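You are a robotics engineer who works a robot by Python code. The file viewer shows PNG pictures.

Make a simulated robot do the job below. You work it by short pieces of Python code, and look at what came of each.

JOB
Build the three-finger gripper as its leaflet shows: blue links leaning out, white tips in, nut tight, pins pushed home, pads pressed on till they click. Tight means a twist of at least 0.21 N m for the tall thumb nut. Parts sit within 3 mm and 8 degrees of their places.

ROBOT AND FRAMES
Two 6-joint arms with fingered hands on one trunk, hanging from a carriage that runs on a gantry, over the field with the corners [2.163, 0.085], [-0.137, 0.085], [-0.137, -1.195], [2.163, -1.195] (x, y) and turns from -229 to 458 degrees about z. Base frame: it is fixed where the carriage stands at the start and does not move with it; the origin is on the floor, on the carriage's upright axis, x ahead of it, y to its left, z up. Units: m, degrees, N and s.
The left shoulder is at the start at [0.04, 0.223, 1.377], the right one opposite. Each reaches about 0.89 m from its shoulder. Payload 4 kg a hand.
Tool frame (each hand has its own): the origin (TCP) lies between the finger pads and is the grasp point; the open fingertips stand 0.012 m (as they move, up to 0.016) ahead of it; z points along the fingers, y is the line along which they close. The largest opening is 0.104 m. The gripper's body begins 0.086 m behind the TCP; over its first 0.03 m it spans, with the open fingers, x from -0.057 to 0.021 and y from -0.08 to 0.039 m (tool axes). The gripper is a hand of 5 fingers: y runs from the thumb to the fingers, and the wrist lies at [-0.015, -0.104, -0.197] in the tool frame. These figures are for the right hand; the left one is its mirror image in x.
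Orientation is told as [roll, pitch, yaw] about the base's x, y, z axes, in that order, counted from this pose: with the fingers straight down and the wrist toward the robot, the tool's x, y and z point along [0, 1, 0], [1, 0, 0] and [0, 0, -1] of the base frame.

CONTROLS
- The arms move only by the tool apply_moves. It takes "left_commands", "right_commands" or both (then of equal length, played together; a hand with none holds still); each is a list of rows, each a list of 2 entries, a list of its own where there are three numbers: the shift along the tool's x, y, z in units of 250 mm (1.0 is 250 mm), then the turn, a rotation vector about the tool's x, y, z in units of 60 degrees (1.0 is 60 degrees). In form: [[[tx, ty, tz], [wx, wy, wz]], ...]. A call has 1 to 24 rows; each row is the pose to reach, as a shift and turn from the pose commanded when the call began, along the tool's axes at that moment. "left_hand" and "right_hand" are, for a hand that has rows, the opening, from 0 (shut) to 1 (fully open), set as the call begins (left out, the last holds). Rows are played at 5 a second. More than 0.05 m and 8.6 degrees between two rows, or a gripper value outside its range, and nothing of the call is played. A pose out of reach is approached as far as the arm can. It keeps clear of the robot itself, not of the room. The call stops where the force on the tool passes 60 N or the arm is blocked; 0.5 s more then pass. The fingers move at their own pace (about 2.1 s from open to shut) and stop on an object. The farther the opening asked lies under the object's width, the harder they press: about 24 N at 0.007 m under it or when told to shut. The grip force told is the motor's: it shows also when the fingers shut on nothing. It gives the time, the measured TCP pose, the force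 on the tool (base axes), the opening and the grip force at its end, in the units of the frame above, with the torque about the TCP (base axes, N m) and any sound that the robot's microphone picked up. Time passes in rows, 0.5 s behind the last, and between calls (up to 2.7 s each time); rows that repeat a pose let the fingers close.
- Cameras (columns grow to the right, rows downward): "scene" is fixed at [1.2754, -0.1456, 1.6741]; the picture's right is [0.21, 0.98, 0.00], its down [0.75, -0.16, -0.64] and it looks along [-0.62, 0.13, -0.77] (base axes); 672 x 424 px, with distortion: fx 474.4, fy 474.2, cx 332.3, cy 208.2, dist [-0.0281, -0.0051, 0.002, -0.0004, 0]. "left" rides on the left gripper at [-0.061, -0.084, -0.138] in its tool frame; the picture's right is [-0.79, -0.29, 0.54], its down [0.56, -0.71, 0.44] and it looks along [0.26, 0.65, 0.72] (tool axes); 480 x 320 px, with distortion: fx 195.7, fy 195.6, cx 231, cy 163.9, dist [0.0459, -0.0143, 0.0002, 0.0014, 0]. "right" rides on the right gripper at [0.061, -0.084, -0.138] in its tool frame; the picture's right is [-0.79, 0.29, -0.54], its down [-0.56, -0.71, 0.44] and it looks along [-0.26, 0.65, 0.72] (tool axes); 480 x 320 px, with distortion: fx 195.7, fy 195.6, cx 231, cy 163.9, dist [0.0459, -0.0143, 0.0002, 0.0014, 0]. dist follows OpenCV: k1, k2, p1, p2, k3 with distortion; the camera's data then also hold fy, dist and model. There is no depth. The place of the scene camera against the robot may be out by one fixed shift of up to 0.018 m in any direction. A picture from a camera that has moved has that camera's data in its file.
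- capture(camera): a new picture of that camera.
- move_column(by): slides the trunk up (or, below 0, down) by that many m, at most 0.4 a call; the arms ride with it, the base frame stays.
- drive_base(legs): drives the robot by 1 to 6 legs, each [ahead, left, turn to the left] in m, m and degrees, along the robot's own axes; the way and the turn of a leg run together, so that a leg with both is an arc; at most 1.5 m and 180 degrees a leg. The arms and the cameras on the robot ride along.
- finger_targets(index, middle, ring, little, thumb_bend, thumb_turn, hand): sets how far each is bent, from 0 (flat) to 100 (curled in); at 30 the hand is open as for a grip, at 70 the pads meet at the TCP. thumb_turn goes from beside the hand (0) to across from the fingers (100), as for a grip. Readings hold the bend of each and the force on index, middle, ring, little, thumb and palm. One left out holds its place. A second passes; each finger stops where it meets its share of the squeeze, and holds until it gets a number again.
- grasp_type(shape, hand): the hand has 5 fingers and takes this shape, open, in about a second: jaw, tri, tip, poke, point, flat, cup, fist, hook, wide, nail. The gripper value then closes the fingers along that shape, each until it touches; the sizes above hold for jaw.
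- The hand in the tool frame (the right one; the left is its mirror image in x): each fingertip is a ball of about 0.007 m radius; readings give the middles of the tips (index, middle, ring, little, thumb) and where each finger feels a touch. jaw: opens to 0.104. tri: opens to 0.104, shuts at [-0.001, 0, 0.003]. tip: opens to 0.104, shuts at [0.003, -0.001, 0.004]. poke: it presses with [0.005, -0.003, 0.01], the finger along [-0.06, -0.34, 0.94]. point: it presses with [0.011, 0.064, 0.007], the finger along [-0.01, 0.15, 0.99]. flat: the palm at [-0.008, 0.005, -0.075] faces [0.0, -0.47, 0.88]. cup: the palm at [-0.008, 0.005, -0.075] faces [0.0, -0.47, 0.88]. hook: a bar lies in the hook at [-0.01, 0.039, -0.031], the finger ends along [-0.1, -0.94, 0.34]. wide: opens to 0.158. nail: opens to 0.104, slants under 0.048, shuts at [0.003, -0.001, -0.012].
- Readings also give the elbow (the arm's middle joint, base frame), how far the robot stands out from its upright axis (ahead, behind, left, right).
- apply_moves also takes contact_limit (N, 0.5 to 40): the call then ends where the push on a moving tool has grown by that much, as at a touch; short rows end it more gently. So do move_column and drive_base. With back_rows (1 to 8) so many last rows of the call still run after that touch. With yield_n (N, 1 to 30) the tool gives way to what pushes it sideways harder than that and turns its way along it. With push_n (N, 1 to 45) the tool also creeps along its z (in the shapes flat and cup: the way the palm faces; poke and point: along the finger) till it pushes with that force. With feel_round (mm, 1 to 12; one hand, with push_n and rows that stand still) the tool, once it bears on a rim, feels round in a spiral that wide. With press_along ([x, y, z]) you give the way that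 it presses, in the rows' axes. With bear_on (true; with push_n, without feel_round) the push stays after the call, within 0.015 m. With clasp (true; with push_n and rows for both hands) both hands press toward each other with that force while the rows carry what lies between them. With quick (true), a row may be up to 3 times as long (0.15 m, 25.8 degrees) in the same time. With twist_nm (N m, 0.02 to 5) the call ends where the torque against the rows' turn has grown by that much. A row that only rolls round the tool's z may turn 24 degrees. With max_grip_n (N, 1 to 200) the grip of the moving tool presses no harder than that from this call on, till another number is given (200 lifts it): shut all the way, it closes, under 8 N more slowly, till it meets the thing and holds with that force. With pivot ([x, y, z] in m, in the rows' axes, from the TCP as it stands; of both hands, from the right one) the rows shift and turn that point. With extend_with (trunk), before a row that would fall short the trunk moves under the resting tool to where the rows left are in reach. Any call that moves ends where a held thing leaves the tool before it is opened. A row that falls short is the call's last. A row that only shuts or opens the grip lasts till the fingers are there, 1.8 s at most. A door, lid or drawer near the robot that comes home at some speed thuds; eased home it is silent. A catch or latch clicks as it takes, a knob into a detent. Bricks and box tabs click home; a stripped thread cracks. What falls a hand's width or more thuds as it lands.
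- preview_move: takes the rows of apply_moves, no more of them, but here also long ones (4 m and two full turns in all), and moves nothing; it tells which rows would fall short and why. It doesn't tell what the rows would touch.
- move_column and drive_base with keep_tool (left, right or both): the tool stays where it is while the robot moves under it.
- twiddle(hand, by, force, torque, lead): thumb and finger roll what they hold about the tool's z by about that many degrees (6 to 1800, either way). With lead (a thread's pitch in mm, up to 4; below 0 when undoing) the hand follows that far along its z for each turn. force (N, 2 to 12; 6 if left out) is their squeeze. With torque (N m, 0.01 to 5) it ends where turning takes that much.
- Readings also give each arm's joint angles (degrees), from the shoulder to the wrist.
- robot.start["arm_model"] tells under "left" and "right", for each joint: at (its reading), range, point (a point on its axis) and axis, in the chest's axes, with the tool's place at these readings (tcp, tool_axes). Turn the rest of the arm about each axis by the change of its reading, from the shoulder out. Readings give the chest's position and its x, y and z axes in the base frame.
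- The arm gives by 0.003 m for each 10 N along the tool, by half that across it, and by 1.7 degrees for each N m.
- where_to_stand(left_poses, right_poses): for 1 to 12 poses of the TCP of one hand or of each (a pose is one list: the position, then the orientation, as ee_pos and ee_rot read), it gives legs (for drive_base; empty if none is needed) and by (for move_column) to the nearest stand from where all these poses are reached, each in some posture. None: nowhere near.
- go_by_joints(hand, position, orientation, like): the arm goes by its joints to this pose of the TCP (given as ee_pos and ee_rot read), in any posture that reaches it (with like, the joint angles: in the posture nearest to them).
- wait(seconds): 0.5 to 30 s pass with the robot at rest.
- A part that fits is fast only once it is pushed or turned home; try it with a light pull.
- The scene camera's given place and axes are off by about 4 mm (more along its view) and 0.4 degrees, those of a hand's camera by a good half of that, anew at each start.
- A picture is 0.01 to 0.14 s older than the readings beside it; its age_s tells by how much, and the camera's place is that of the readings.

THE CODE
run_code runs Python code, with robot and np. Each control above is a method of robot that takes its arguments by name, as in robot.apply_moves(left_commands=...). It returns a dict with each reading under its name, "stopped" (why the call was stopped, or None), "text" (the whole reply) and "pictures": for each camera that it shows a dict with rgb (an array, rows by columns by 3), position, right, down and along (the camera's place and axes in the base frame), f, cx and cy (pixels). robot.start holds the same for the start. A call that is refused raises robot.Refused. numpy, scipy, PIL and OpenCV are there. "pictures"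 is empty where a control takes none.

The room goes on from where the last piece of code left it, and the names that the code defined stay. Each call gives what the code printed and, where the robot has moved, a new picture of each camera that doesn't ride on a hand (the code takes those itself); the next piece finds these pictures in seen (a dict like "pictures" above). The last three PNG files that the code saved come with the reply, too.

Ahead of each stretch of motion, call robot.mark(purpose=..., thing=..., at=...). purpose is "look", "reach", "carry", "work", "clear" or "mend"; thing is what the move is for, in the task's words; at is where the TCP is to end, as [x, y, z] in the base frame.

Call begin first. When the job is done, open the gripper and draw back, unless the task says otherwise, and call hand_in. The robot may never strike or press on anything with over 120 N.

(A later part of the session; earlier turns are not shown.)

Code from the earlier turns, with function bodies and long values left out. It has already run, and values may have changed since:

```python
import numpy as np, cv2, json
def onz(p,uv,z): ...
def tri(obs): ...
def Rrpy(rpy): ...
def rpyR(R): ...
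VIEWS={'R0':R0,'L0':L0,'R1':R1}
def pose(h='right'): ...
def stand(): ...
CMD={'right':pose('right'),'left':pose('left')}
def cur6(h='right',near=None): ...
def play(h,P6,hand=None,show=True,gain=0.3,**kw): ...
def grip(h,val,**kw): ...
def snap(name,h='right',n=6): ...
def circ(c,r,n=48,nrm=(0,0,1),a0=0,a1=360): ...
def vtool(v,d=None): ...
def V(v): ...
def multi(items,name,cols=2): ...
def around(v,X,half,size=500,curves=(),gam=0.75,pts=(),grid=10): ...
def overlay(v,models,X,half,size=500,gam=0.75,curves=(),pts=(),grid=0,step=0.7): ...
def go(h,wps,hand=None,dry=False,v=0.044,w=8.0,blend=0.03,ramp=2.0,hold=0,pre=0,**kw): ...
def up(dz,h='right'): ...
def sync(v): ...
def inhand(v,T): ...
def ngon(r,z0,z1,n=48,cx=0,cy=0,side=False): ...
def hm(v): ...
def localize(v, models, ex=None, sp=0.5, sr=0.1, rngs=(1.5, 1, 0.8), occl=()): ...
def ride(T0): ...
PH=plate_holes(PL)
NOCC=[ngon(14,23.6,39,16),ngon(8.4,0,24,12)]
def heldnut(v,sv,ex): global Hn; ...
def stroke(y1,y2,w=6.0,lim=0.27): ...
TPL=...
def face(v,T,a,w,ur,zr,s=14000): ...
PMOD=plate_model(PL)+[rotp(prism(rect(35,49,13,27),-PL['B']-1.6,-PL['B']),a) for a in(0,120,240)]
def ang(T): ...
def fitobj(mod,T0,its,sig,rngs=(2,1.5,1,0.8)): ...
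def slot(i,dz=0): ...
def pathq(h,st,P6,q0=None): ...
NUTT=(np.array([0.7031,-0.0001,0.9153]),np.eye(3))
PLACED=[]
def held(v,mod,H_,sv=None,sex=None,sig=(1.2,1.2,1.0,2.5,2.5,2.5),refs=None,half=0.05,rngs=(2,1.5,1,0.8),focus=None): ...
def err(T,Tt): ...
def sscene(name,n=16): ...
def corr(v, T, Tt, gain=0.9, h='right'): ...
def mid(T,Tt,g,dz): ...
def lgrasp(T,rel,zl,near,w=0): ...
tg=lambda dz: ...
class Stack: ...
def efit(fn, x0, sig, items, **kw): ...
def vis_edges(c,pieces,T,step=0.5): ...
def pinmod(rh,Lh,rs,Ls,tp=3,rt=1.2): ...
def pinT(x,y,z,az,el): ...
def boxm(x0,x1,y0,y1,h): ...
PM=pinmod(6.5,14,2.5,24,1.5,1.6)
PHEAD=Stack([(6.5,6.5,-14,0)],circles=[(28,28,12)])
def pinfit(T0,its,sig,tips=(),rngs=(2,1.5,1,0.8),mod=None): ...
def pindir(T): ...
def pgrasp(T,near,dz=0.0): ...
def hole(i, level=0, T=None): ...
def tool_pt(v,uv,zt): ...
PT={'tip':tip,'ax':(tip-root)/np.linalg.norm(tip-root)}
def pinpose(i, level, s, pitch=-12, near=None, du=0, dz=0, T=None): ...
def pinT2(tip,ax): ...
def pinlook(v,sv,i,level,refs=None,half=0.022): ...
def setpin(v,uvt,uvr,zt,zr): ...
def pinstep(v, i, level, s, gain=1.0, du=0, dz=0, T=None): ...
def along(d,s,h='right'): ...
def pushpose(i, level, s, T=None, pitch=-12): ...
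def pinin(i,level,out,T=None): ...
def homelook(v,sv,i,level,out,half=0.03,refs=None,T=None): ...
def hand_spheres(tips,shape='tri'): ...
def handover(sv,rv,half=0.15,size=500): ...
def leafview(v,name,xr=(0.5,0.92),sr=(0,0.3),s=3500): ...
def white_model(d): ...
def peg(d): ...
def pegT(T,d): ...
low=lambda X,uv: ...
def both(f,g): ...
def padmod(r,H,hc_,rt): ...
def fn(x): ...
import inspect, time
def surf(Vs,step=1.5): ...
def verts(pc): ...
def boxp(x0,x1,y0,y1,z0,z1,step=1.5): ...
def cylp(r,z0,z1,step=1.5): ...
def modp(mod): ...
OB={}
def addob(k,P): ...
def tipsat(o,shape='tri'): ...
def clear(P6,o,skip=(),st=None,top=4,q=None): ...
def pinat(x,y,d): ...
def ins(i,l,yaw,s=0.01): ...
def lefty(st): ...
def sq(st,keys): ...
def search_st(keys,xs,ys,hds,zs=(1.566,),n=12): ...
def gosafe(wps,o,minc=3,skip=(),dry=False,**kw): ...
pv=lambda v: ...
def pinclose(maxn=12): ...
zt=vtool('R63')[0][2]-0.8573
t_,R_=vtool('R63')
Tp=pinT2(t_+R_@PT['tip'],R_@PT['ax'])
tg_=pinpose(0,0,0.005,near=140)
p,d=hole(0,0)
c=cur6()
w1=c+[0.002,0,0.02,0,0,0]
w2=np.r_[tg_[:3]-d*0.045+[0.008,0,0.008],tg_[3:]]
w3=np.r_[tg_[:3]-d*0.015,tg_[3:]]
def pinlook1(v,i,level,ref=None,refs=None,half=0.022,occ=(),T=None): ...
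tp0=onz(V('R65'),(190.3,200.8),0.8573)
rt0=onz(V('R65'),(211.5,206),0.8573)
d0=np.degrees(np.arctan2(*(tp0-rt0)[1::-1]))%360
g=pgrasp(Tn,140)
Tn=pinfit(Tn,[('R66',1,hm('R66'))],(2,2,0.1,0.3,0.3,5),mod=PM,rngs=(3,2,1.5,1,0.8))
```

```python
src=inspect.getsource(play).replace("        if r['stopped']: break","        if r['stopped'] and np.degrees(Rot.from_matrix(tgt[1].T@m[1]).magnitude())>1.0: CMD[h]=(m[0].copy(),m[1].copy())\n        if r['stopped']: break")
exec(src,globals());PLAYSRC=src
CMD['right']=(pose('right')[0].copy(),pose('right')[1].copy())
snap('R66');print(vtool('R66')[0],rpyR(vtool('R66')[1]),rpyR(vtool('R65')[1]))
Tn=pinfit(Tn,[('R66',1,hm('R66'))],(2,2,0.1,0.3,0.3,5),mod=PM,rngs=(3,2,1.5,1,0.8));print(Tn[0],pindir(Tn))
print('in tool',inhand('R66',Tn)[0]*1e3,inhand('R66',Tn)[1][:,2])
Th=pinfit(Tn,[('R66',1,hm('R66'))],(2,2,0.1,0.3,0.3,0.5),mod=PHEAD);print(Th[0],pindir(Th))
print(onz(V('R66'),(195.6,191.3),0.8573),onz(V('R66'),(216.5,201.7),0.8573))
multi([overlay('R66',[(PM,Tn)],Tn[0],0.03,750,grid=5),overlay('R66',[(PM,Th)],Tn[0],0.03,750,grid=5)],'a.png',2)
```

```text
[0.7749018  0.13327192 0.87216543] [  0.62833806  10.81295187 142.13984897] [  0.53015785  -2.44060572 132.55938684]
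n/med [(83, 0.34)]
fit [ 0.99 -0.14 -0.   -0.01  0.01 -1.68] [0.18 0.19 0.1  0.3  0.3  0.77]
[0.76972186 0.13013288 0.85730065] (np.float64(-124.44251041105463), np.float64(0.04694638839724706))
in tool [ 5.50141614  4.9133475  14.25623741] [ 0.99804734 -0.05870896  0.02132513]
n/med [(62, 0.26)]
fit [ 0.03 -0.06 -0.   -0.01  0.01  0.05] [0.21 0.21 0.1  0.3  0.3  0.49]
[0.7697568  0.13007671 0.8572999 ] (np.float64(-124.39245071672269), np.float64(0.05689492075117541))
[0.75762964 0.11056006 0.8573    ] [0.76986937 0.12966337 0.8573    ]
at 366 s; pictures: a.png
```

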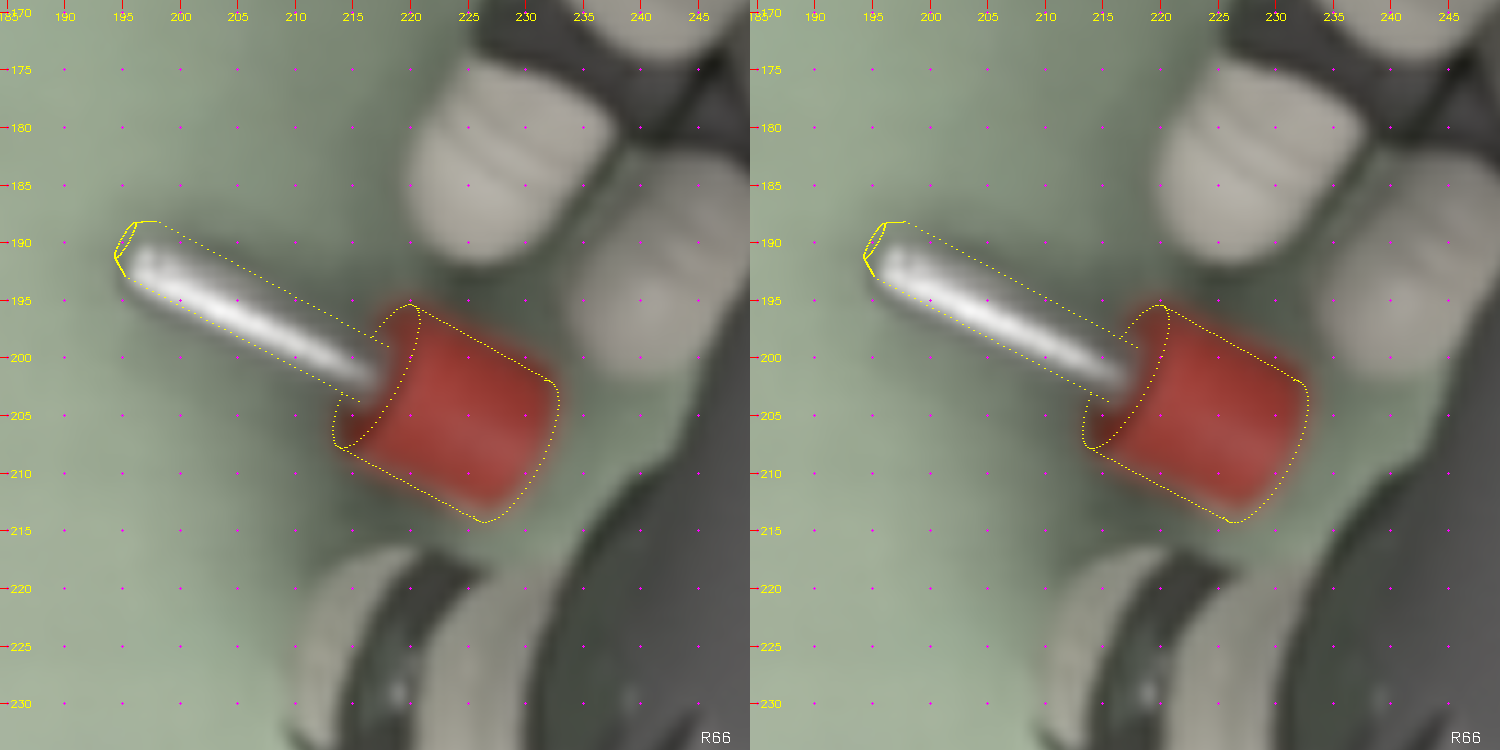

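```python
Tn=pinat(769.8,130.0,236.5);g=pgrasp(Tn,140);sync('R66')
r=gosafe([g+[0,0,0.004,0,0,0]],0.24,v=0.003,w=4,ramp=1)
snap('R67',n=3);Tq=pinfit(Tn,[('R67',1,hm('R67'))],(2,2,0.1,0.3,0.3,2),mod=PM,rngs=(2,1.5,1,0.8));H_=inhand('R67',Tq);print('in tool',H_[0]*1e3,H_[1][:,2])
c=cur6();e=Rrpy(c[3:])@np.array([H_[0][0]-0.0042,H_[0][1]+0.0005,0]);c[:3]+=e*0.8;print(e)
r=play('right',[c]*4,push_n=4)
print(np.array(r['right_fingertips'])[[0,1,4]]*1e3)
```

```text
clear [('table', 9.1, 'middle', 3), ('rack', 33.2, 'middle', 0), ('tray', 53.4, 'thumb', 3), ('link0', 60.1, 'cam', 2)]
rows 4 ik err 0.0mm margin 46 maxdq 6 elbow z 1.25 qend [  7.  25.  53.  71. -59. -94.]
t 367.2 stopped: None
right pos [0.7709, 0.1337, 0.8655] rot [-0.1, 0.4, 146.2] F [0.5, 0.1, 1.0] M [0.02, -0.03, 0.02] gap 0.024 grip 0.1 [0.0, 0.0, 0.1, 0.0, 0.0, 0.1]
["right joints allow a turn about the tool's z of: [200.0, -20.0]"]
  meas-cmd mm [-1.2  0.2 -0.3]
n/med [(52, 0.22)]
fit [-0.26  0.01  0.    0.   -0.    0.62] [0.22 0.21 0.1  0.3  0.3  1.09]
in tool [ 3.96527996 -0.53327376  8.57729367] [ 0.99988296 -0.01512803 -0.00228395]
[0.0001573  0.00017736 0.        ]
t 368.2 stopped: None
right pos [0.7715, 0.1337, 0.8629] rot [0.0, 0.4, 146.1] F [0.4, -0.4, 4.2] M [-0.07, -0.05, -0.03] gap 0.0244 grip 0.1 [0.1, 0.5, 0.0, 0.1, 3.0, 0.0]
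["right joints allow a turn about the tool's z of: [60.0, -20.0]"]
[[  6.8  20.1   4.7]
 [-10.7  19.2   4.2]
 [  0.  -19.5   3.2]]
at 368 s; pictures: scene
```

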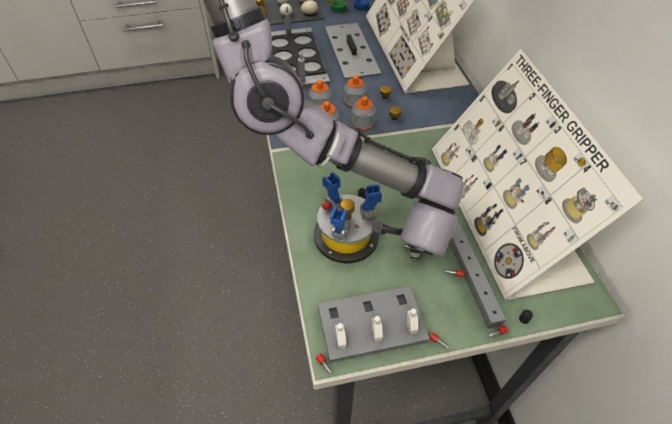

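```python
r=play('right',[cur6()]*6,hand=0,push_n=5,max_grip_n=8)
print(np.array(r['right_fingertips'])[[0,1,4]]*1e3)
snap('R68')
multi([around('R68',vtool('R68')[0]+vtool('R68')[1]@[0.01,0,0.004],0.025,750,grid=5),around('R45',vtool('R45')[0]+vtool('R45')[1]@[0.01,0,0.004],0.025,750,grid=5)],'a.png',2)
```

```text
t 369.9 stopped: None
right pos [0.7725, 0.1342, 0.8622] rot [-0.2, 0.4, 146.2] F [0.5, 0.2, 3.1] M [0.02, 0.01, -0.02] gap 0.0079 grip 7.9 [4.5, 5.7, 0.0, 0.0, 9.4, 0.1]
["right joints allow a turn about the tool's z of: [60.0, -20.0]"]
[[  6.4  12.4   4.2]
 [ -9.5   9.7   3.3]
 [ -0.4 -13.4   3.2]]
at 370 s; pictures: scene, a.png
```

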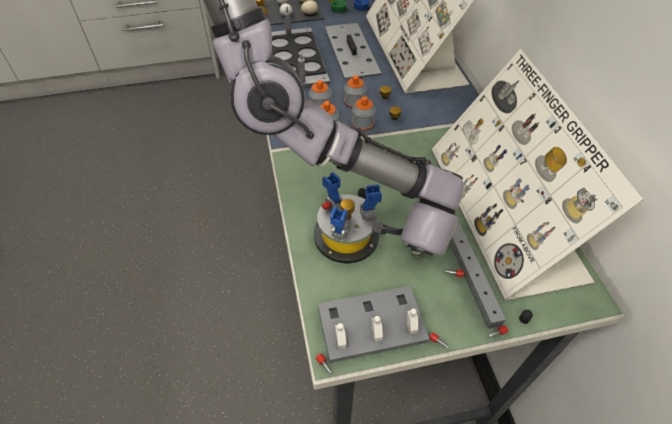

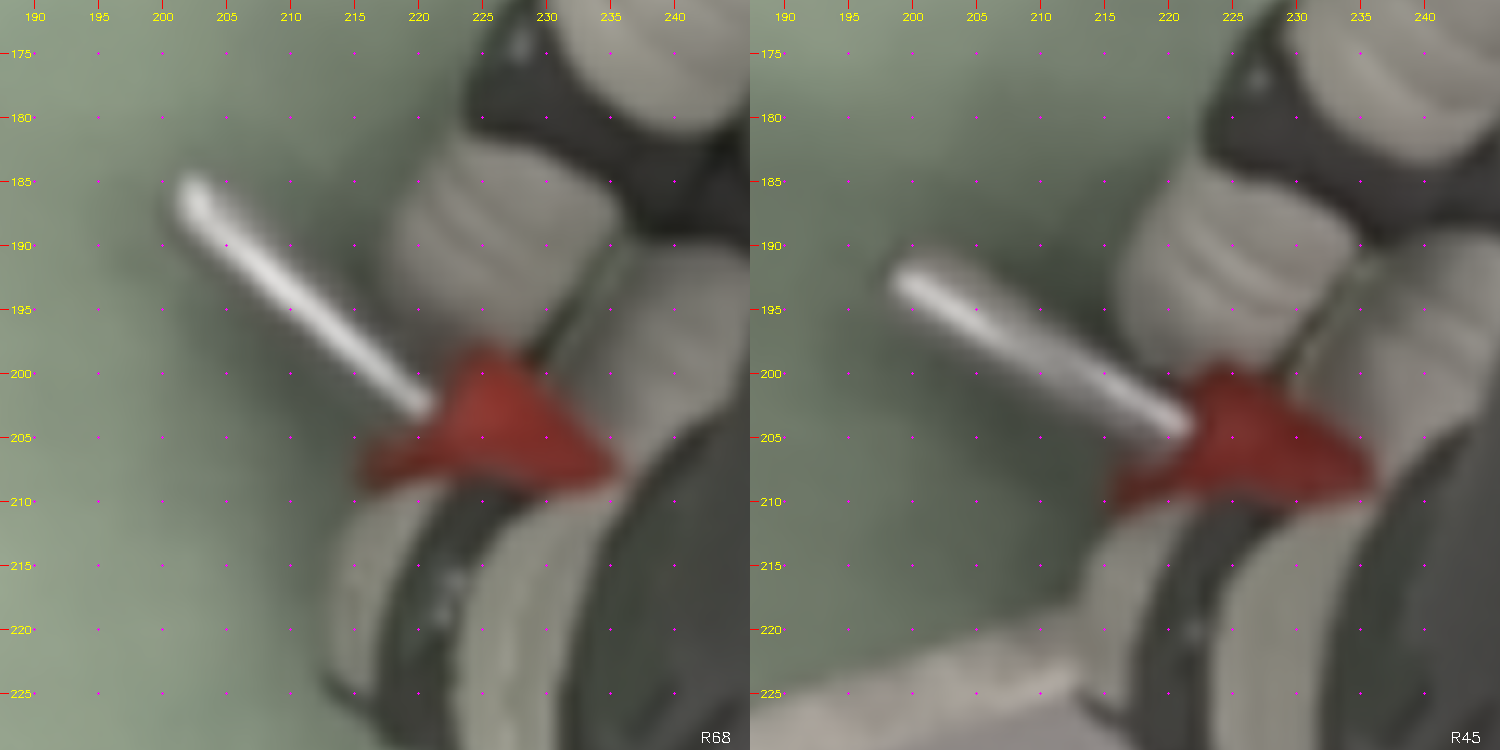

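```python
robot.mark(purpose='carry',thing='lower pin',at=[0.764,0.015,0.933])
r=play('right',[up(z) for z in(0.002,0.005,0.009,0.015,0.02)])
print(np.array(r['right_fingertips'])[[0,1,4]]*1e3)
snap('R69');sscene('S69',n=6)
f=vtool('R69')[0]+vtool('R69')[1]@[0.01,0,0.004]
multi([around('R69',f,0.025,750,grid=5),around('S69',f,0.04,750,grid=5)],'a.png',2)
```

```text
t 371.2 stopped: None
right pos [0.7702, 0.1324, 0.8806] rot [0.0, 0.4, 146.2] F [0.9, -0.9, 0.4] M [-0.02, 0.0, 0.01] gap 0.0069 grip 5.5 [2.2, 3.4, 0.0, 0.0, 5.6, 0.0]
["right joints allow a turn about the tool's z of: [210.0, -40.0]"]
  meas-cmd mm [-2.3 -1.8 -1.6]
[[  6.4  12.4   4.2]
 [ -9.5   9.7   3.3]
 [ -0.4 -13.4   3.2]]
at 371 s; pictures: scene, a.png
```

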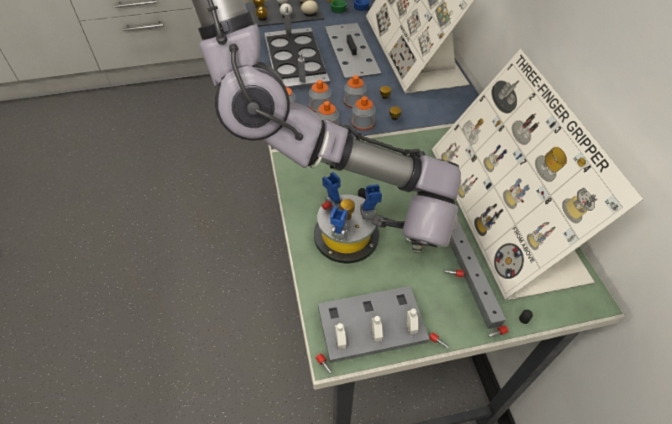

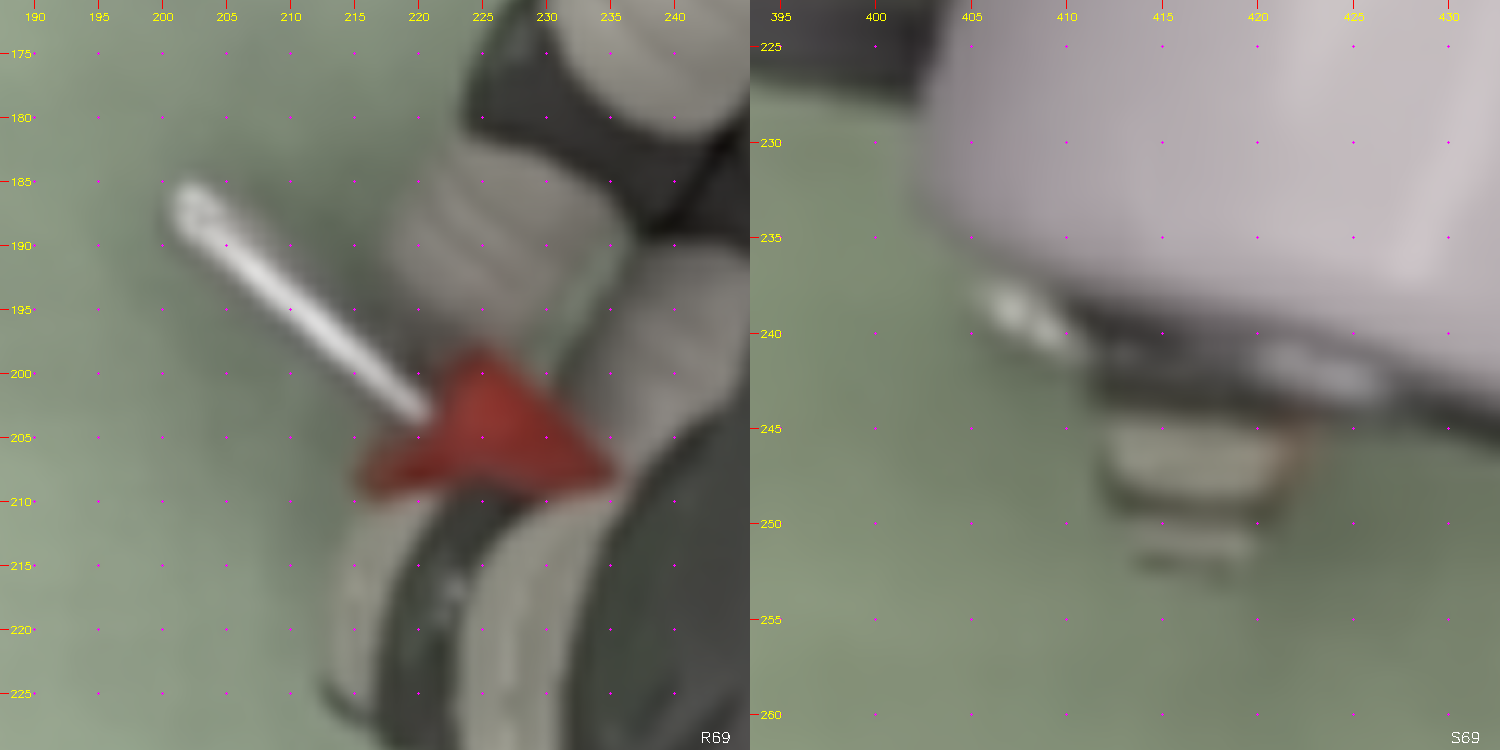

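```python
localize('R69',[(PMOD,TPL),(PH,TPL)],occl=[(NOCC,NUTT)]+PLACED)
t_,R_=vtool('R69')
for uvs in[(406.0,238.1),(405.5,237.8)]:
    X=tri([(V('R69'),(201.5,186.3)),(V('S69'),uvs)]);X=X[0] if isinstance(X,tuple) else X;print((R_.T@(X-t_)*1e3).round(2))
ims=[]
for zt in(0.0035,0.0055,0.0075):
    setpin('R69',(201.5,186.3),(220.3,202.9),zt,0.0055);Tp=pinT2(t_+R_@PT['tip'],R_@PT['ax']);ims.append(overlay('S69',[(PM,Tp)],Tp[0],0.028,500))
ims+=[overlay('R69',[(PM,Tp)],Tp[0],0.028,500)]
multi(ims,'a.png',2)
```

```text
n/med [(259, 0.28), (20, 0.37)]
R69 tool shift mm/deg [-0.05  0.21  0.04 -0.01  0.   -0.02] sd [0.26 0.13 0.27 0.09 0.09 0.09]
[26.8   6.88  8.26]
[27.63  4.73  4.84]
tip [28.2   3.33  3.5 ] root [5.14 0.46 5.5 ] len 23.32
tip [27.72  4.55  5.5 ] root [5.14 0.46 5.5 ] len 22.95
tip [27.25  5.77  7.5 ] root [5.14 0.46 5.5 ] len 22.83
at 371 s; pictures: a.png
```

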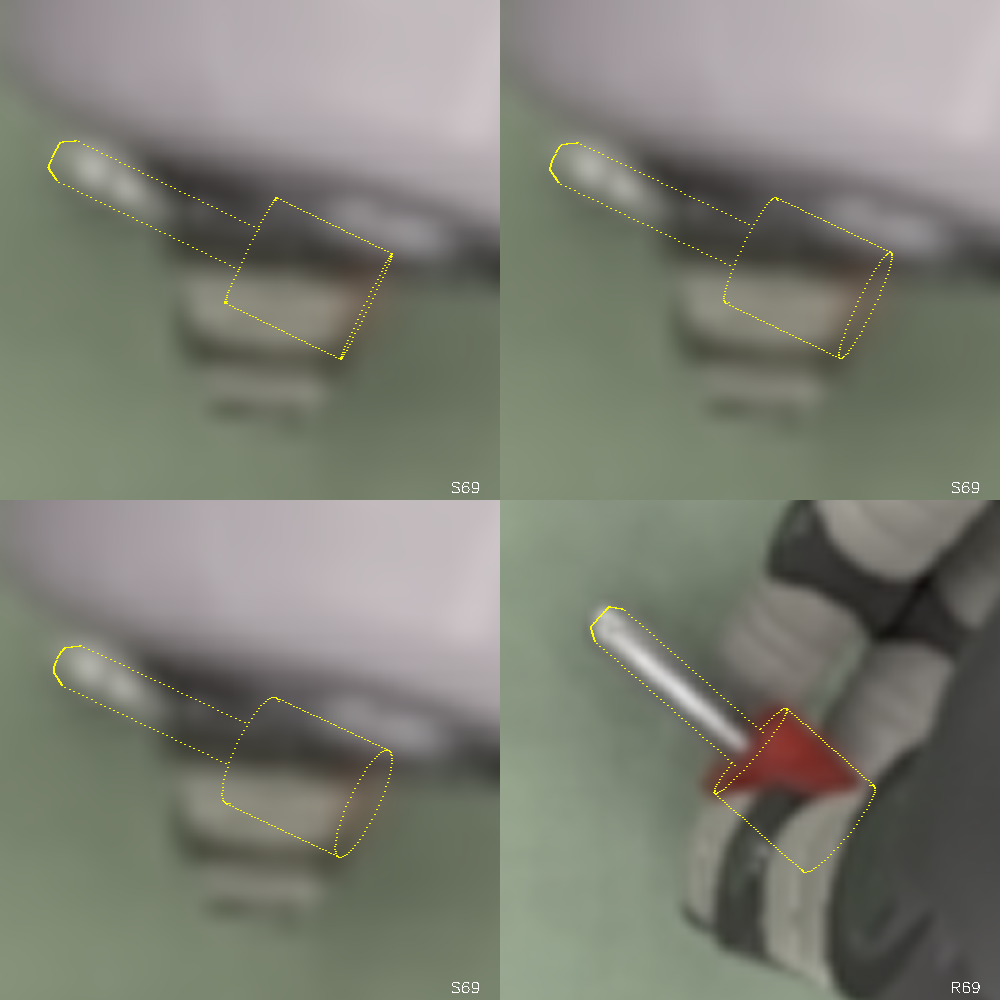

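```python
setpin('R69',(201.5,186.3),(220.3,202.9),0.0056,0.0056)
tg_=pinpose(0,0,0.005,near=140);print(tg_)
sync('R69');p,d=hole(0,0);c=cur6()
w2=np.r_[tg_[:3]-d*0.05+[0.008,0,0.006],tg_[3:]];w3=np.r_[tg_[:3]-d*0.015,tg_[3:]]
r=gosafe([w2,w3,tg_],0.09,v=0.025,ramp=2.5)
snap('R70');print(VIEWS['R70']['tips'][[0,1,4]]*1e3)
pinlook1('R70',0,0,'R69')
```

```text
tip [27.7   4.61  5.6 ] root [5.1  0.52 5.6 ] len 22.97
[ 7.63259132e-01  1.47658198e-02  9.32864026e-01 -2.16468066e+00
 -1.18059591e+01  1.57873967e+02]
clear [('base', 8.9, 'index', 7), ('link0', 10.4, 'index', 7), ('link1', 12.5, 'middle', 7), ('nut', 19.3, 'index', 7)]
rows 8 ik err 0.1mm margin 44 maxdq 8 elbow z 1.26 qend [ -22.   41.   82.  101.  -58. -104.]
t 373.3 stopped: None
right pos [0.7617, 0.0149, 0.9324] rot [-2.2, -11.4, 157.9] F [-0.8, 0.1, 0.5] M [-0.01, 0.02, 0.02] gap 0.007 grip 5.1 [2.3, 3.3, 0.0, 0.1, 5.7, 0.1]
["right joints allow a turn about the tool's z of: [50.0, -100.0]"]
  meas-cmd mm [-1.6  0.1 -0.5]
[[  6.4  11.4   4.8]
 [ -9.5   9.7   3.3]
 [ -0.4 -13.4   3.2]]
n/med [(419, 0.31), (32, 0.3)]
R70 tool shift mm/deg [ 0.65 -0.03 -0.18  0.    0.01  0.01] sd [0.24 0.17 0.32 0.1  0.09 0.09]
tip rel hole (along,out,up) mm [-5.02 -0.69 -0.17] axis [-0.  -0.1]
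at 373 s; pictures: scene, a.png
```

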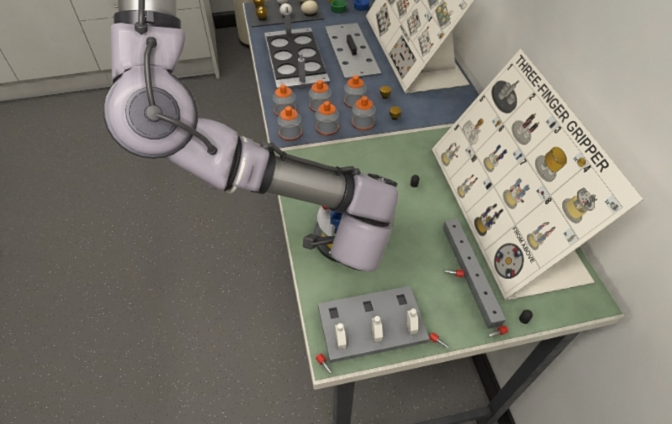

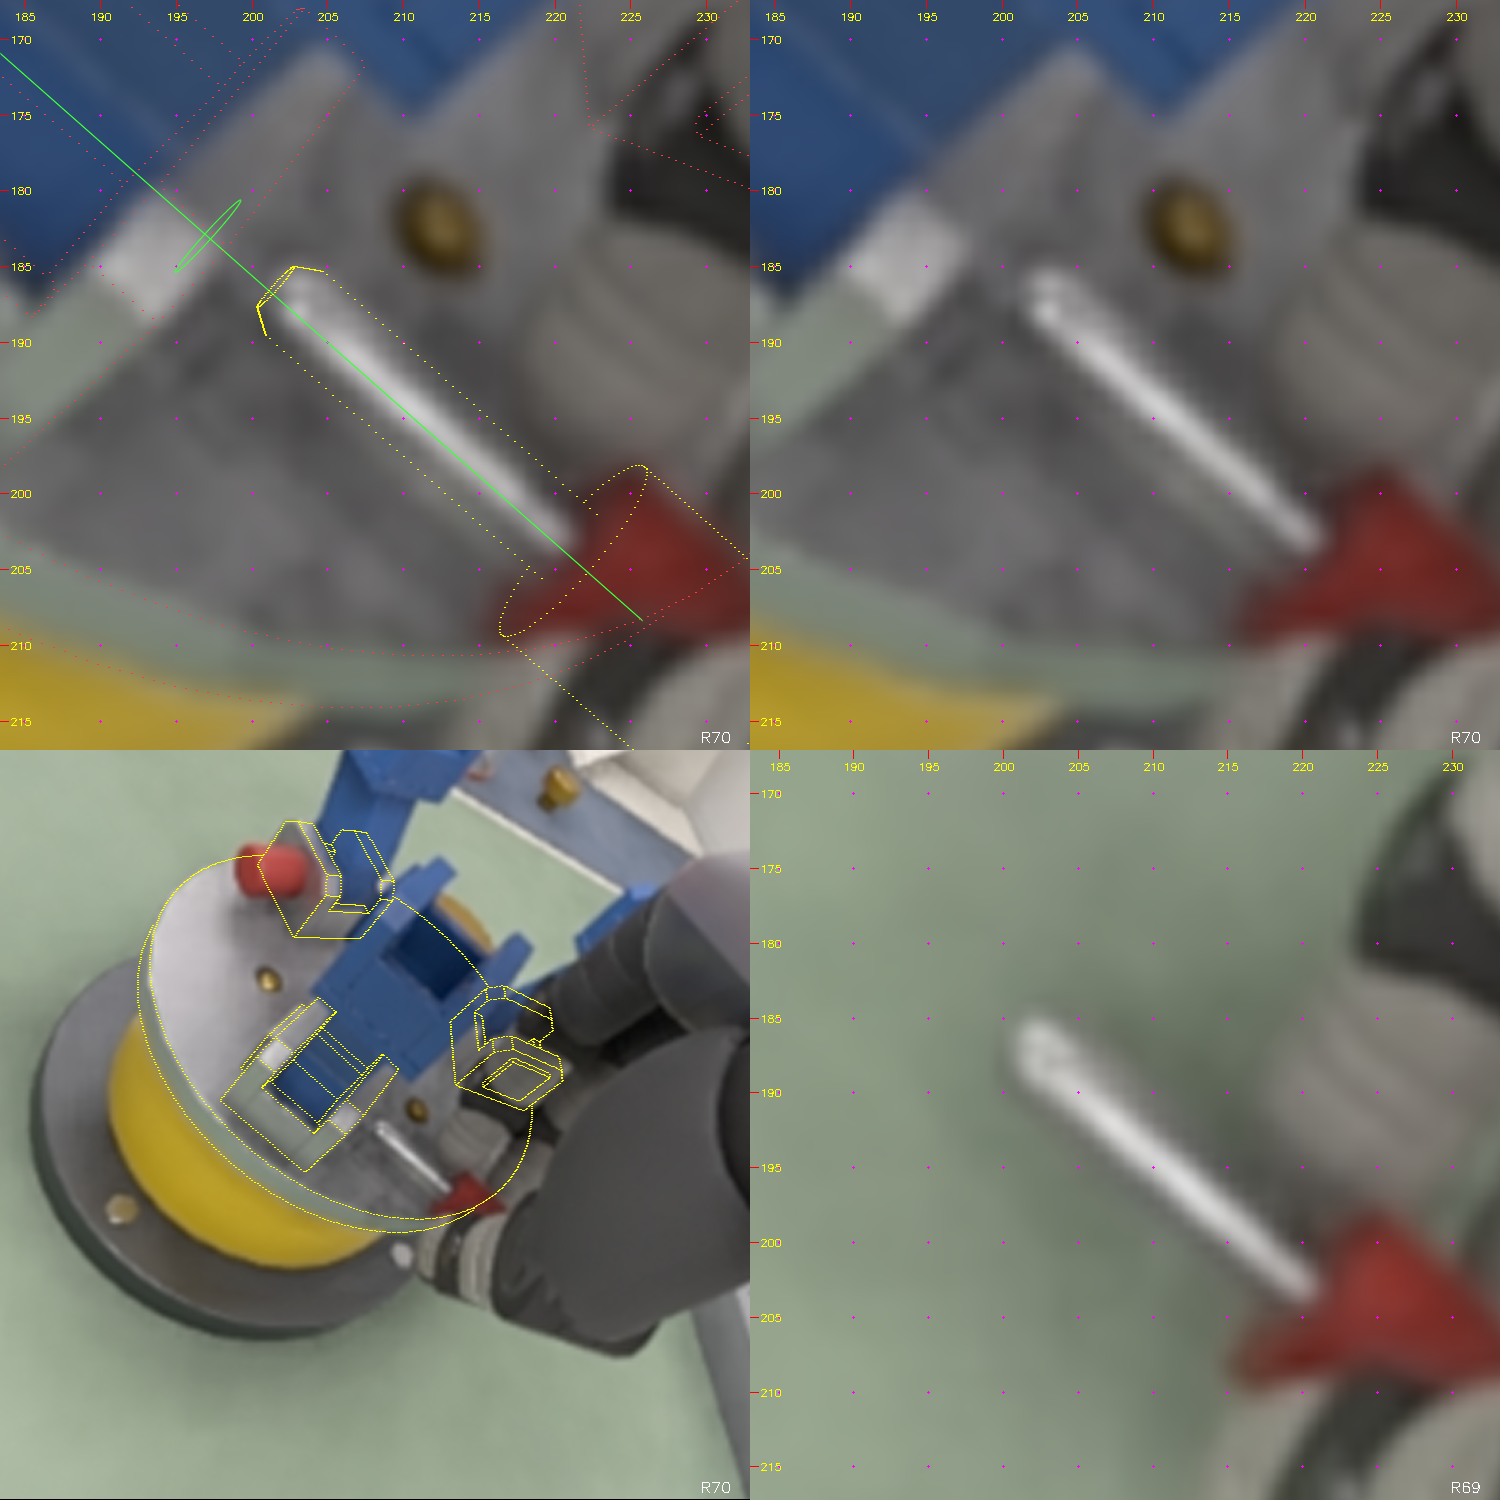

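```python
setpin('R70',(201.7,186.6),(220.5,203.1),0.0057,0.0057)
for pt in(10,0,-12,-20,-30,-40,-50,-60):
    x=pinpose(0,0,-0.012,pitch=pt,near=150);print(pt,x.round(3),[(a,float(b),c_) for a,b,c_,_ in clear(x,0.07,st=stand())],sq(stand(),[x]))
x=pinpose(0,0,-0.012,near=150);S=hand_spheres(tipsat(0.07));W=x[:3]+S[:,:3]@Rrpy(x[3:]).T;dd=OB['link0'].query(W)[0]-S[:,3]
for i in np.argsort(dd)[:8]: print(i,(S[i]*1e3).round(),round(dd[i]*1e3,1))
```

```text
tip [27.39  4.52  5.7 ] root [4.81 0.52 5.7 ] len 22.94
10 [7.52000e-01 1.00000e-03 9.33000e-01 1.76200e+00 9.84500e+00 1.57605e+02] [('nut', -3.0, 'index'), ('link1', -2.9, 'middle'), ('link0', -0.8, 'index'), ('base', 4.4, 'middle')] [41]
0 [7.53000e-01 1.00000e-03 9.33000e-01 0.00000e+00 0.00000e+00 1.57454e+02] [('link0', -0.9, 'index'), ('nut', 2.8, 'index'), ('link1', 4.3, 'middle'), ('base', 6.7, 'middle')] [40]
-12 [  0.754   0.      0.933  -2.124 -11.813 157.673] [('link0', -0.9, 'index'), ('base', 4.9, 'thumb'), ('nut', 8.8, 'index'), ('link1', 12.9, 'middle')] [41]
-20 [  0.755  -0.      0.933  -3.633 -19.681 158.084] [('link0', -6.5, 'index'), ('base', 3.3, 'thumb'), ('nut', 12.7, 'index'), ('link1', 19.3, 'middle')] [36]
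-30 [ 7.55000e-01 -1.00000e-03  9.32000e-01 -5.75200e+00 -2.94940e+01
  1.58969e+02] [('link0', -8.8, 'index'), ('base', 1.3, 'thumb'), ('nut', 16.7, 'index'), ('link1', 27.4, 'middle')] [25]
-40 [ 7.56000e-01 -1.00000e-03  9.32000e-01 -8.32800e+00 -3.92670e+01
  1.60429e+02] [('link0', -9.0, 'index'), ('base', -0.5, 'thumb'), ('nut', 19.3, 'index'), ('link1', 30.2, 'middle')] [7]
-50 [ 7.57000e-01 -2.00000e-03  9.31000e-01 -1.17450e+01 -4.89640e+01
  1.62817e+02] [('link0', -8.7, 'index'), ('base', -2.2, 'thumb'), ('nut', 20.6, 'index'), ('white0', 21.8, 'wrist')] [-51]
-60 [ 7.57000e-01 -2.00000e-03  9.30000e-01 -1.68130e+01 -5.85120e+01
  1.66918e+02] [('link0', -6.6, 'index'), ('white0', -5.2, 'flange'), ('base', -3.8, 'thumb'), ('nut', 22.0, 'index')] [-85]
12 [ 7. 14. -2.  7.] -0.9
13 [ 6. 11.  4.  7.] 0.6
11 [ 7. 17. -8.  8.] 0.6
4 [ 11.  29. -45.   9.] 1.3
3 [ 12.  30. -54.   9.] 1.7
7 [  9.  25. -29.   9.] 2.2
6 [ 10.  27. -36.   9.] 2.2
5 [ 10.  27. -36.   9.] 2.2
at 373 s; pictures: none, as the robot has not moved
```

```python
robot.mark(purpose='work',thing='lower pin into slot 0',at=pinpose(0,0,-0.0105,near=150)[:3].round(3).tolist())
sync('R70');v='R70'
r=go('right',[pinstep(v,0,0,0.003,0.85),pinstep(v,0,0,-0.0105,0.85)],v=0.002,ramp=0,blend=0.0003,contact_limit=2.0)
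snap('R71');print(VIEWS['R71']['tips'][[0,1,4]]*1e3)
pinlook1('R71',0,0,'R70')
```

```text
rows 8 ik err 0.0mm margin 41 maxdq 1 elbow z 1.32 qend [ -25.   41.   85.  101.  -56. -103.]
t 375.2 stopped: None
right pos [0.7542, 0.0007, 0.9329] rot [-2.2, -11.4, 157.9] F [-0.7, 0.4, 0.5] M [0.01, -0.02, 0.02] gap 0.007 grip 5.6 [2.3, 3.3, 0.1, 0.0, 5.7, 0.0]
["right joints allow a turn about the tool's z of: [50.0, -100.0]"]
  meas-cmd mm [-0.4 -0.8 -0.1]
[[  6.4  11.4   4.8]
 [ -9.5   9.7   3.3]
 [ -0.4 -13.4   3.2]]
n/med [(457, 0.29), (16, 0.31)]
R71 tool shift mm/deg [ 1.12  0.42 -0.38 -0.    0.   -0.03] sd [0.25 0.18 0.33 0.1  0.09 0.09]
tip rel hole (along,out,up) mm [10.5   0.15 -0.1 ] axis [ 0.1 -0.2]
at 375 s; pictures: scene, a.png
```

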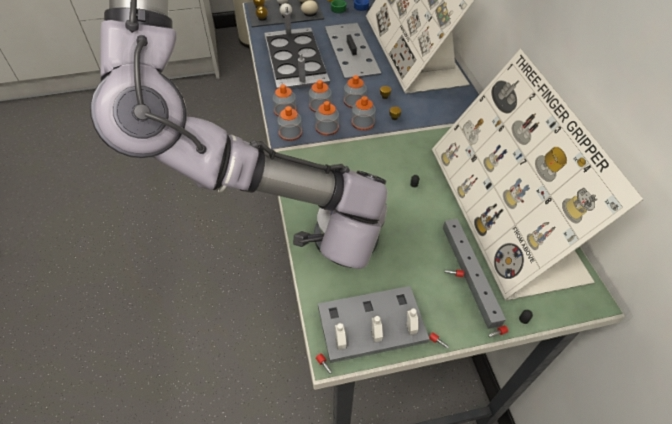

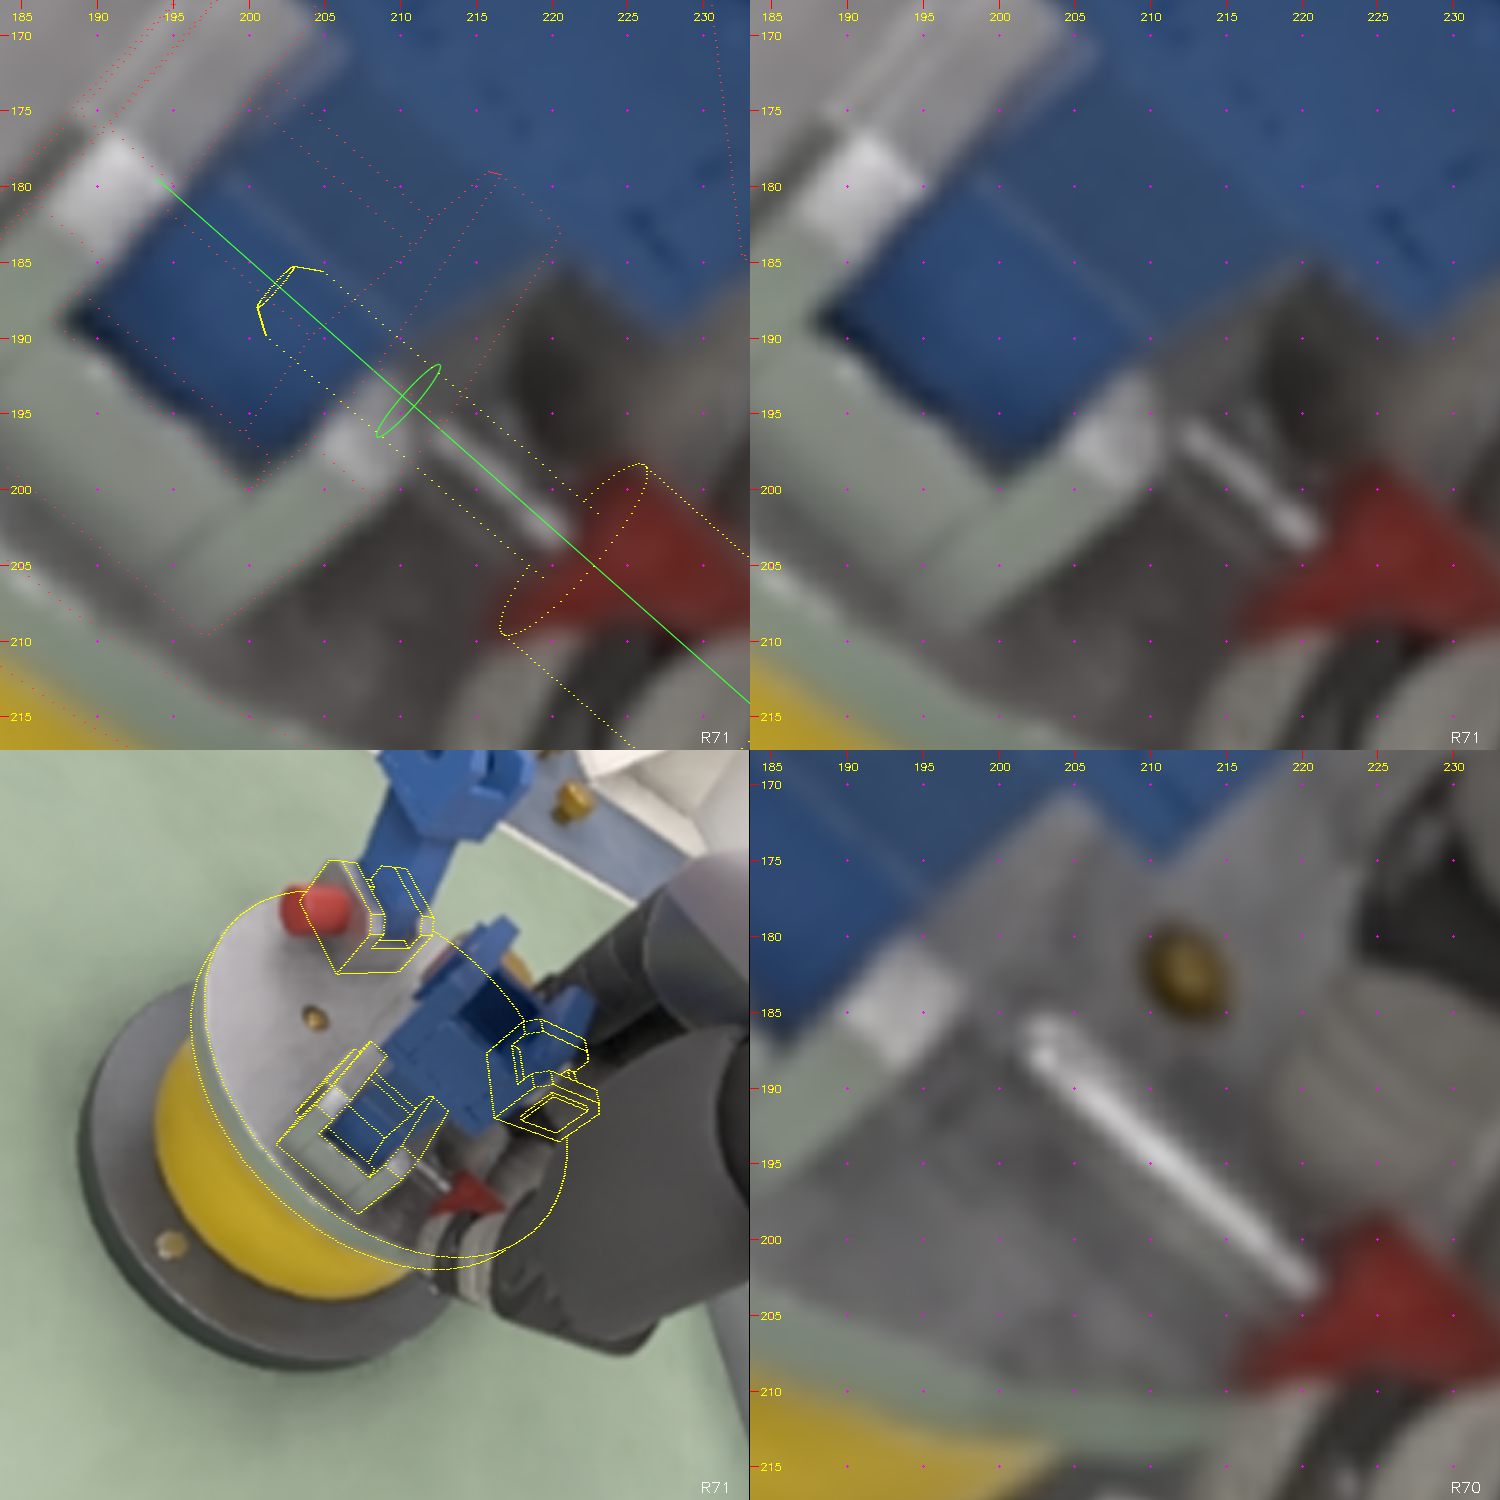

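```python
sync('R71');p,d=hole(0,0)
robot.mark(purpose='work',thing='lower pin of slot 0: push home',at=pushpose(0,0,0.021)[:3].round(3).tolist())
r=grip('right',0.2)
r=gosafe([along(d,-0.028),pushpose(0,0,0.037)],0.2,minc=1,v=0.012,blend=0.004)
snap('R72');sscene('S72',n=1)
def homelook1(v,i,level,out,half=0.03,refs=None,T=None,occ=()):
    Tp=pinin(i,level,out,T);refs=refs or [(PMOD,TPL),(PH,TPL)]
    localize(v,refs,occl=[(NOCC,NUTT),([ngon(7,-14,0,8)],Tp)]+[o for o in PLACED if not any(o[1] is r_[1] for r_ in refs)]+list(occ))
    f=Tp[0];rr=[r_ for r_ in refs if not callable(r_[0])]
    multi([overlay(v,[(PHEAD,Tp)]+rr,f,half,750,grid=5),around(v,f,half*1.5,750,grid=0)],'a.png',2)
    t,R=vtool(v);p,d=hole(i,level,T);u=np.cross([0,0,1.],d);print('index rel hole',(np.array([d,u,[0,0,1]])@(t+R@VIEWS[v]['tips'][0]-p)*1e3).round(1))
homelook1('R72',0,0,0.0125)
```

```text
t 376.7 stopped: None
right pos [0.7543, 0.0009, 0.933] rot [-2.2, -11.4, 157.9] F [-0.2, 0.5, 0.6] M [0.03, 0.0, -0.02] gap 0.0183 grip 0.0 [0.1, 0.1, 0.0, 0.0, 0.0, 0.1]
["right joints allow a turn about the tool's z of: [50.0, -100.0]"]
  meas-cmd mm [-0.6 -0.4  0.1]
clear [('link0', 3.7, 'index', 0), ('base', 5.7, 'index', 5), ('link1', 5.9, 'middle', 0), ('nut', 6.8, 'index', 0)]
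rows 6 ik err 0.1mm margin 42 maxdq 2 elbow z 1.31 qend [ -19.   42.   76.  103.  -61. -108.]
t 378.3 stopped: None
right pos [0.7848, 0.0166, 0.9273] rot [-2.2, -11.5, 157.9] F [-0.5, 0.2, -0.3] M [0.01, 0.0, -0.01] gap 0.0183 grip 0.0 [0.0, 0.0, 0.1, 0.0, 0.0, 0.0]
["right joints allow a turn about the tool's z of: [50.0, -90.0]"]
  meas-cmd mm [ 0.  -0.9 -0.2]
n/med [(480, 0.27), (28, 0.37)]
R72 tool shift mm/deg [ 0.12 -0.13  0.05  0.    0.02 -0.02] sd [0.27 0.18 0.31 0.1  0.09 0.09]
index rel hole [-35.3   0.7  -0. ]
at 378 s; pictures: scene, a.png
```

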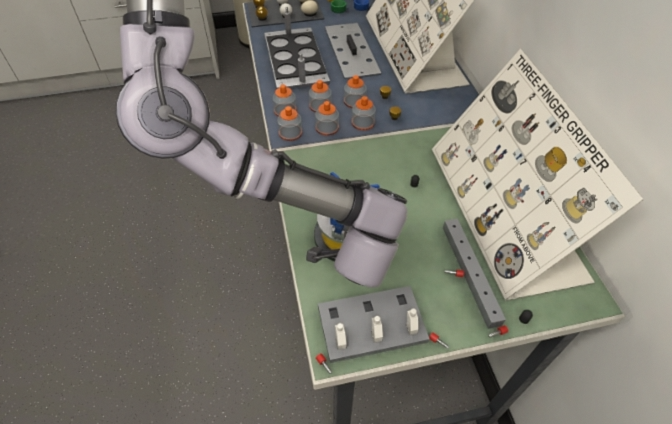

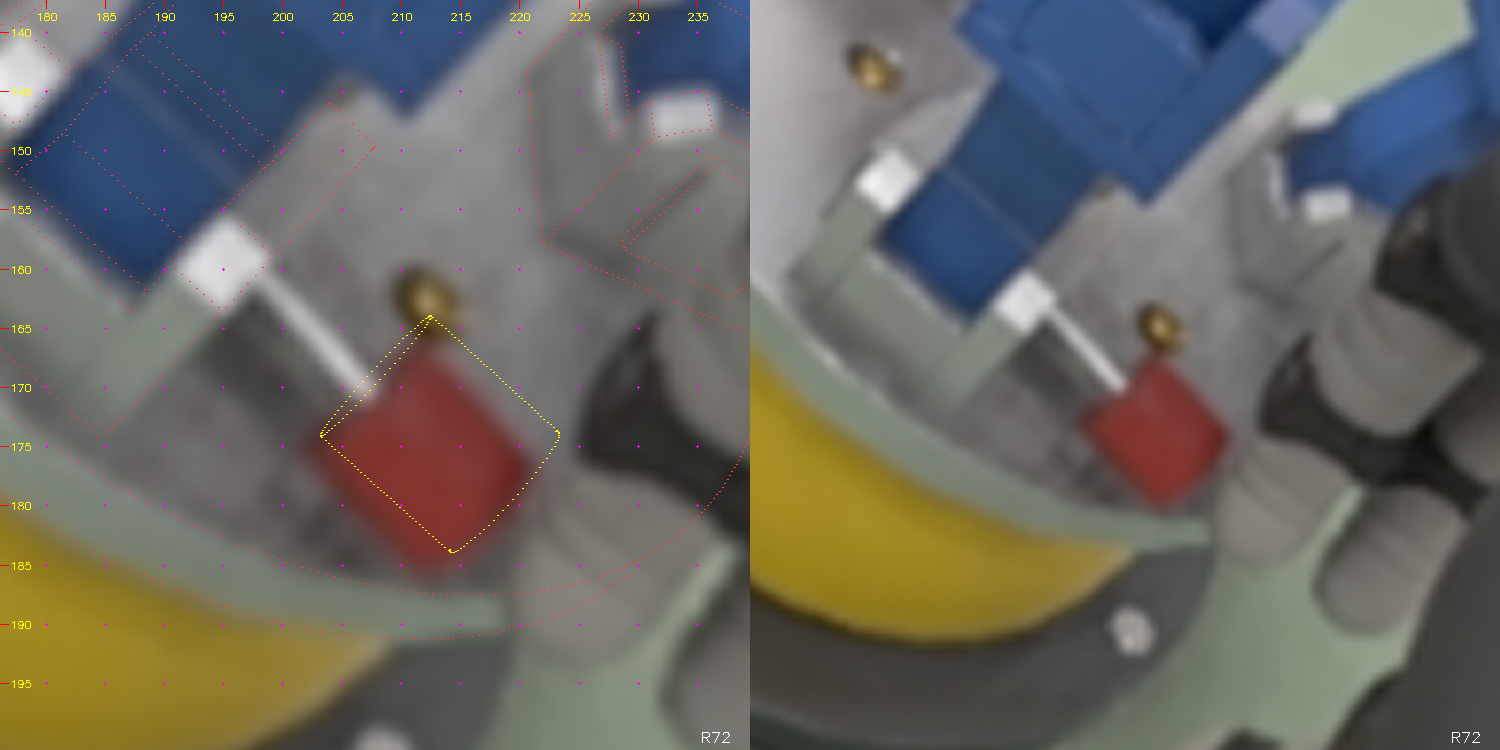

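```python
sync('R72');u_=np.cross([0,0,1.],d)
w1=along(d,0.004);w1[2]-=0.001;w2=along(d,0.022)
r=go('right',[w1,w2],v=0.0025,ramp=0,blend=0.001,contact_limit=13)
snap('R73');homelook1('R73',0,0,0.0)
```

```text
rows 9 ik err 0.0mm margin 42 maxdq 1 elbow z 1.31 qend [ -24.   42.   80.  103.  -58. -107.]
t 380.6 stopped: None
right pos [0.7758, 0.0027, 0.9277] rot [-2.6, -11.4, 157.7] F [4.3, 7.0, -0.9] M [-0.05, 0.06, -0.16] gap 0.0193 grip 0.0 [7.8, 0.0, 0.0, 0.0, 0.0, 0.0]
["right joints allow a turn about the tool's z of: [50.0, -90.0]"]
  meas-cmd mm [2.8 4.6 0.1]
n/med [(371, 0.34), (17, 0.59)]
R73 tool shift mm/deg [ 0.    0.84  0.5  -0.01  0.02 -0.04] sd [0.3  0.23 0.34 0.1  0.1  0.1 ]
index rel hole [-19.3   2.3   1. ]
at 381 s; pictures: scene, a.png
```

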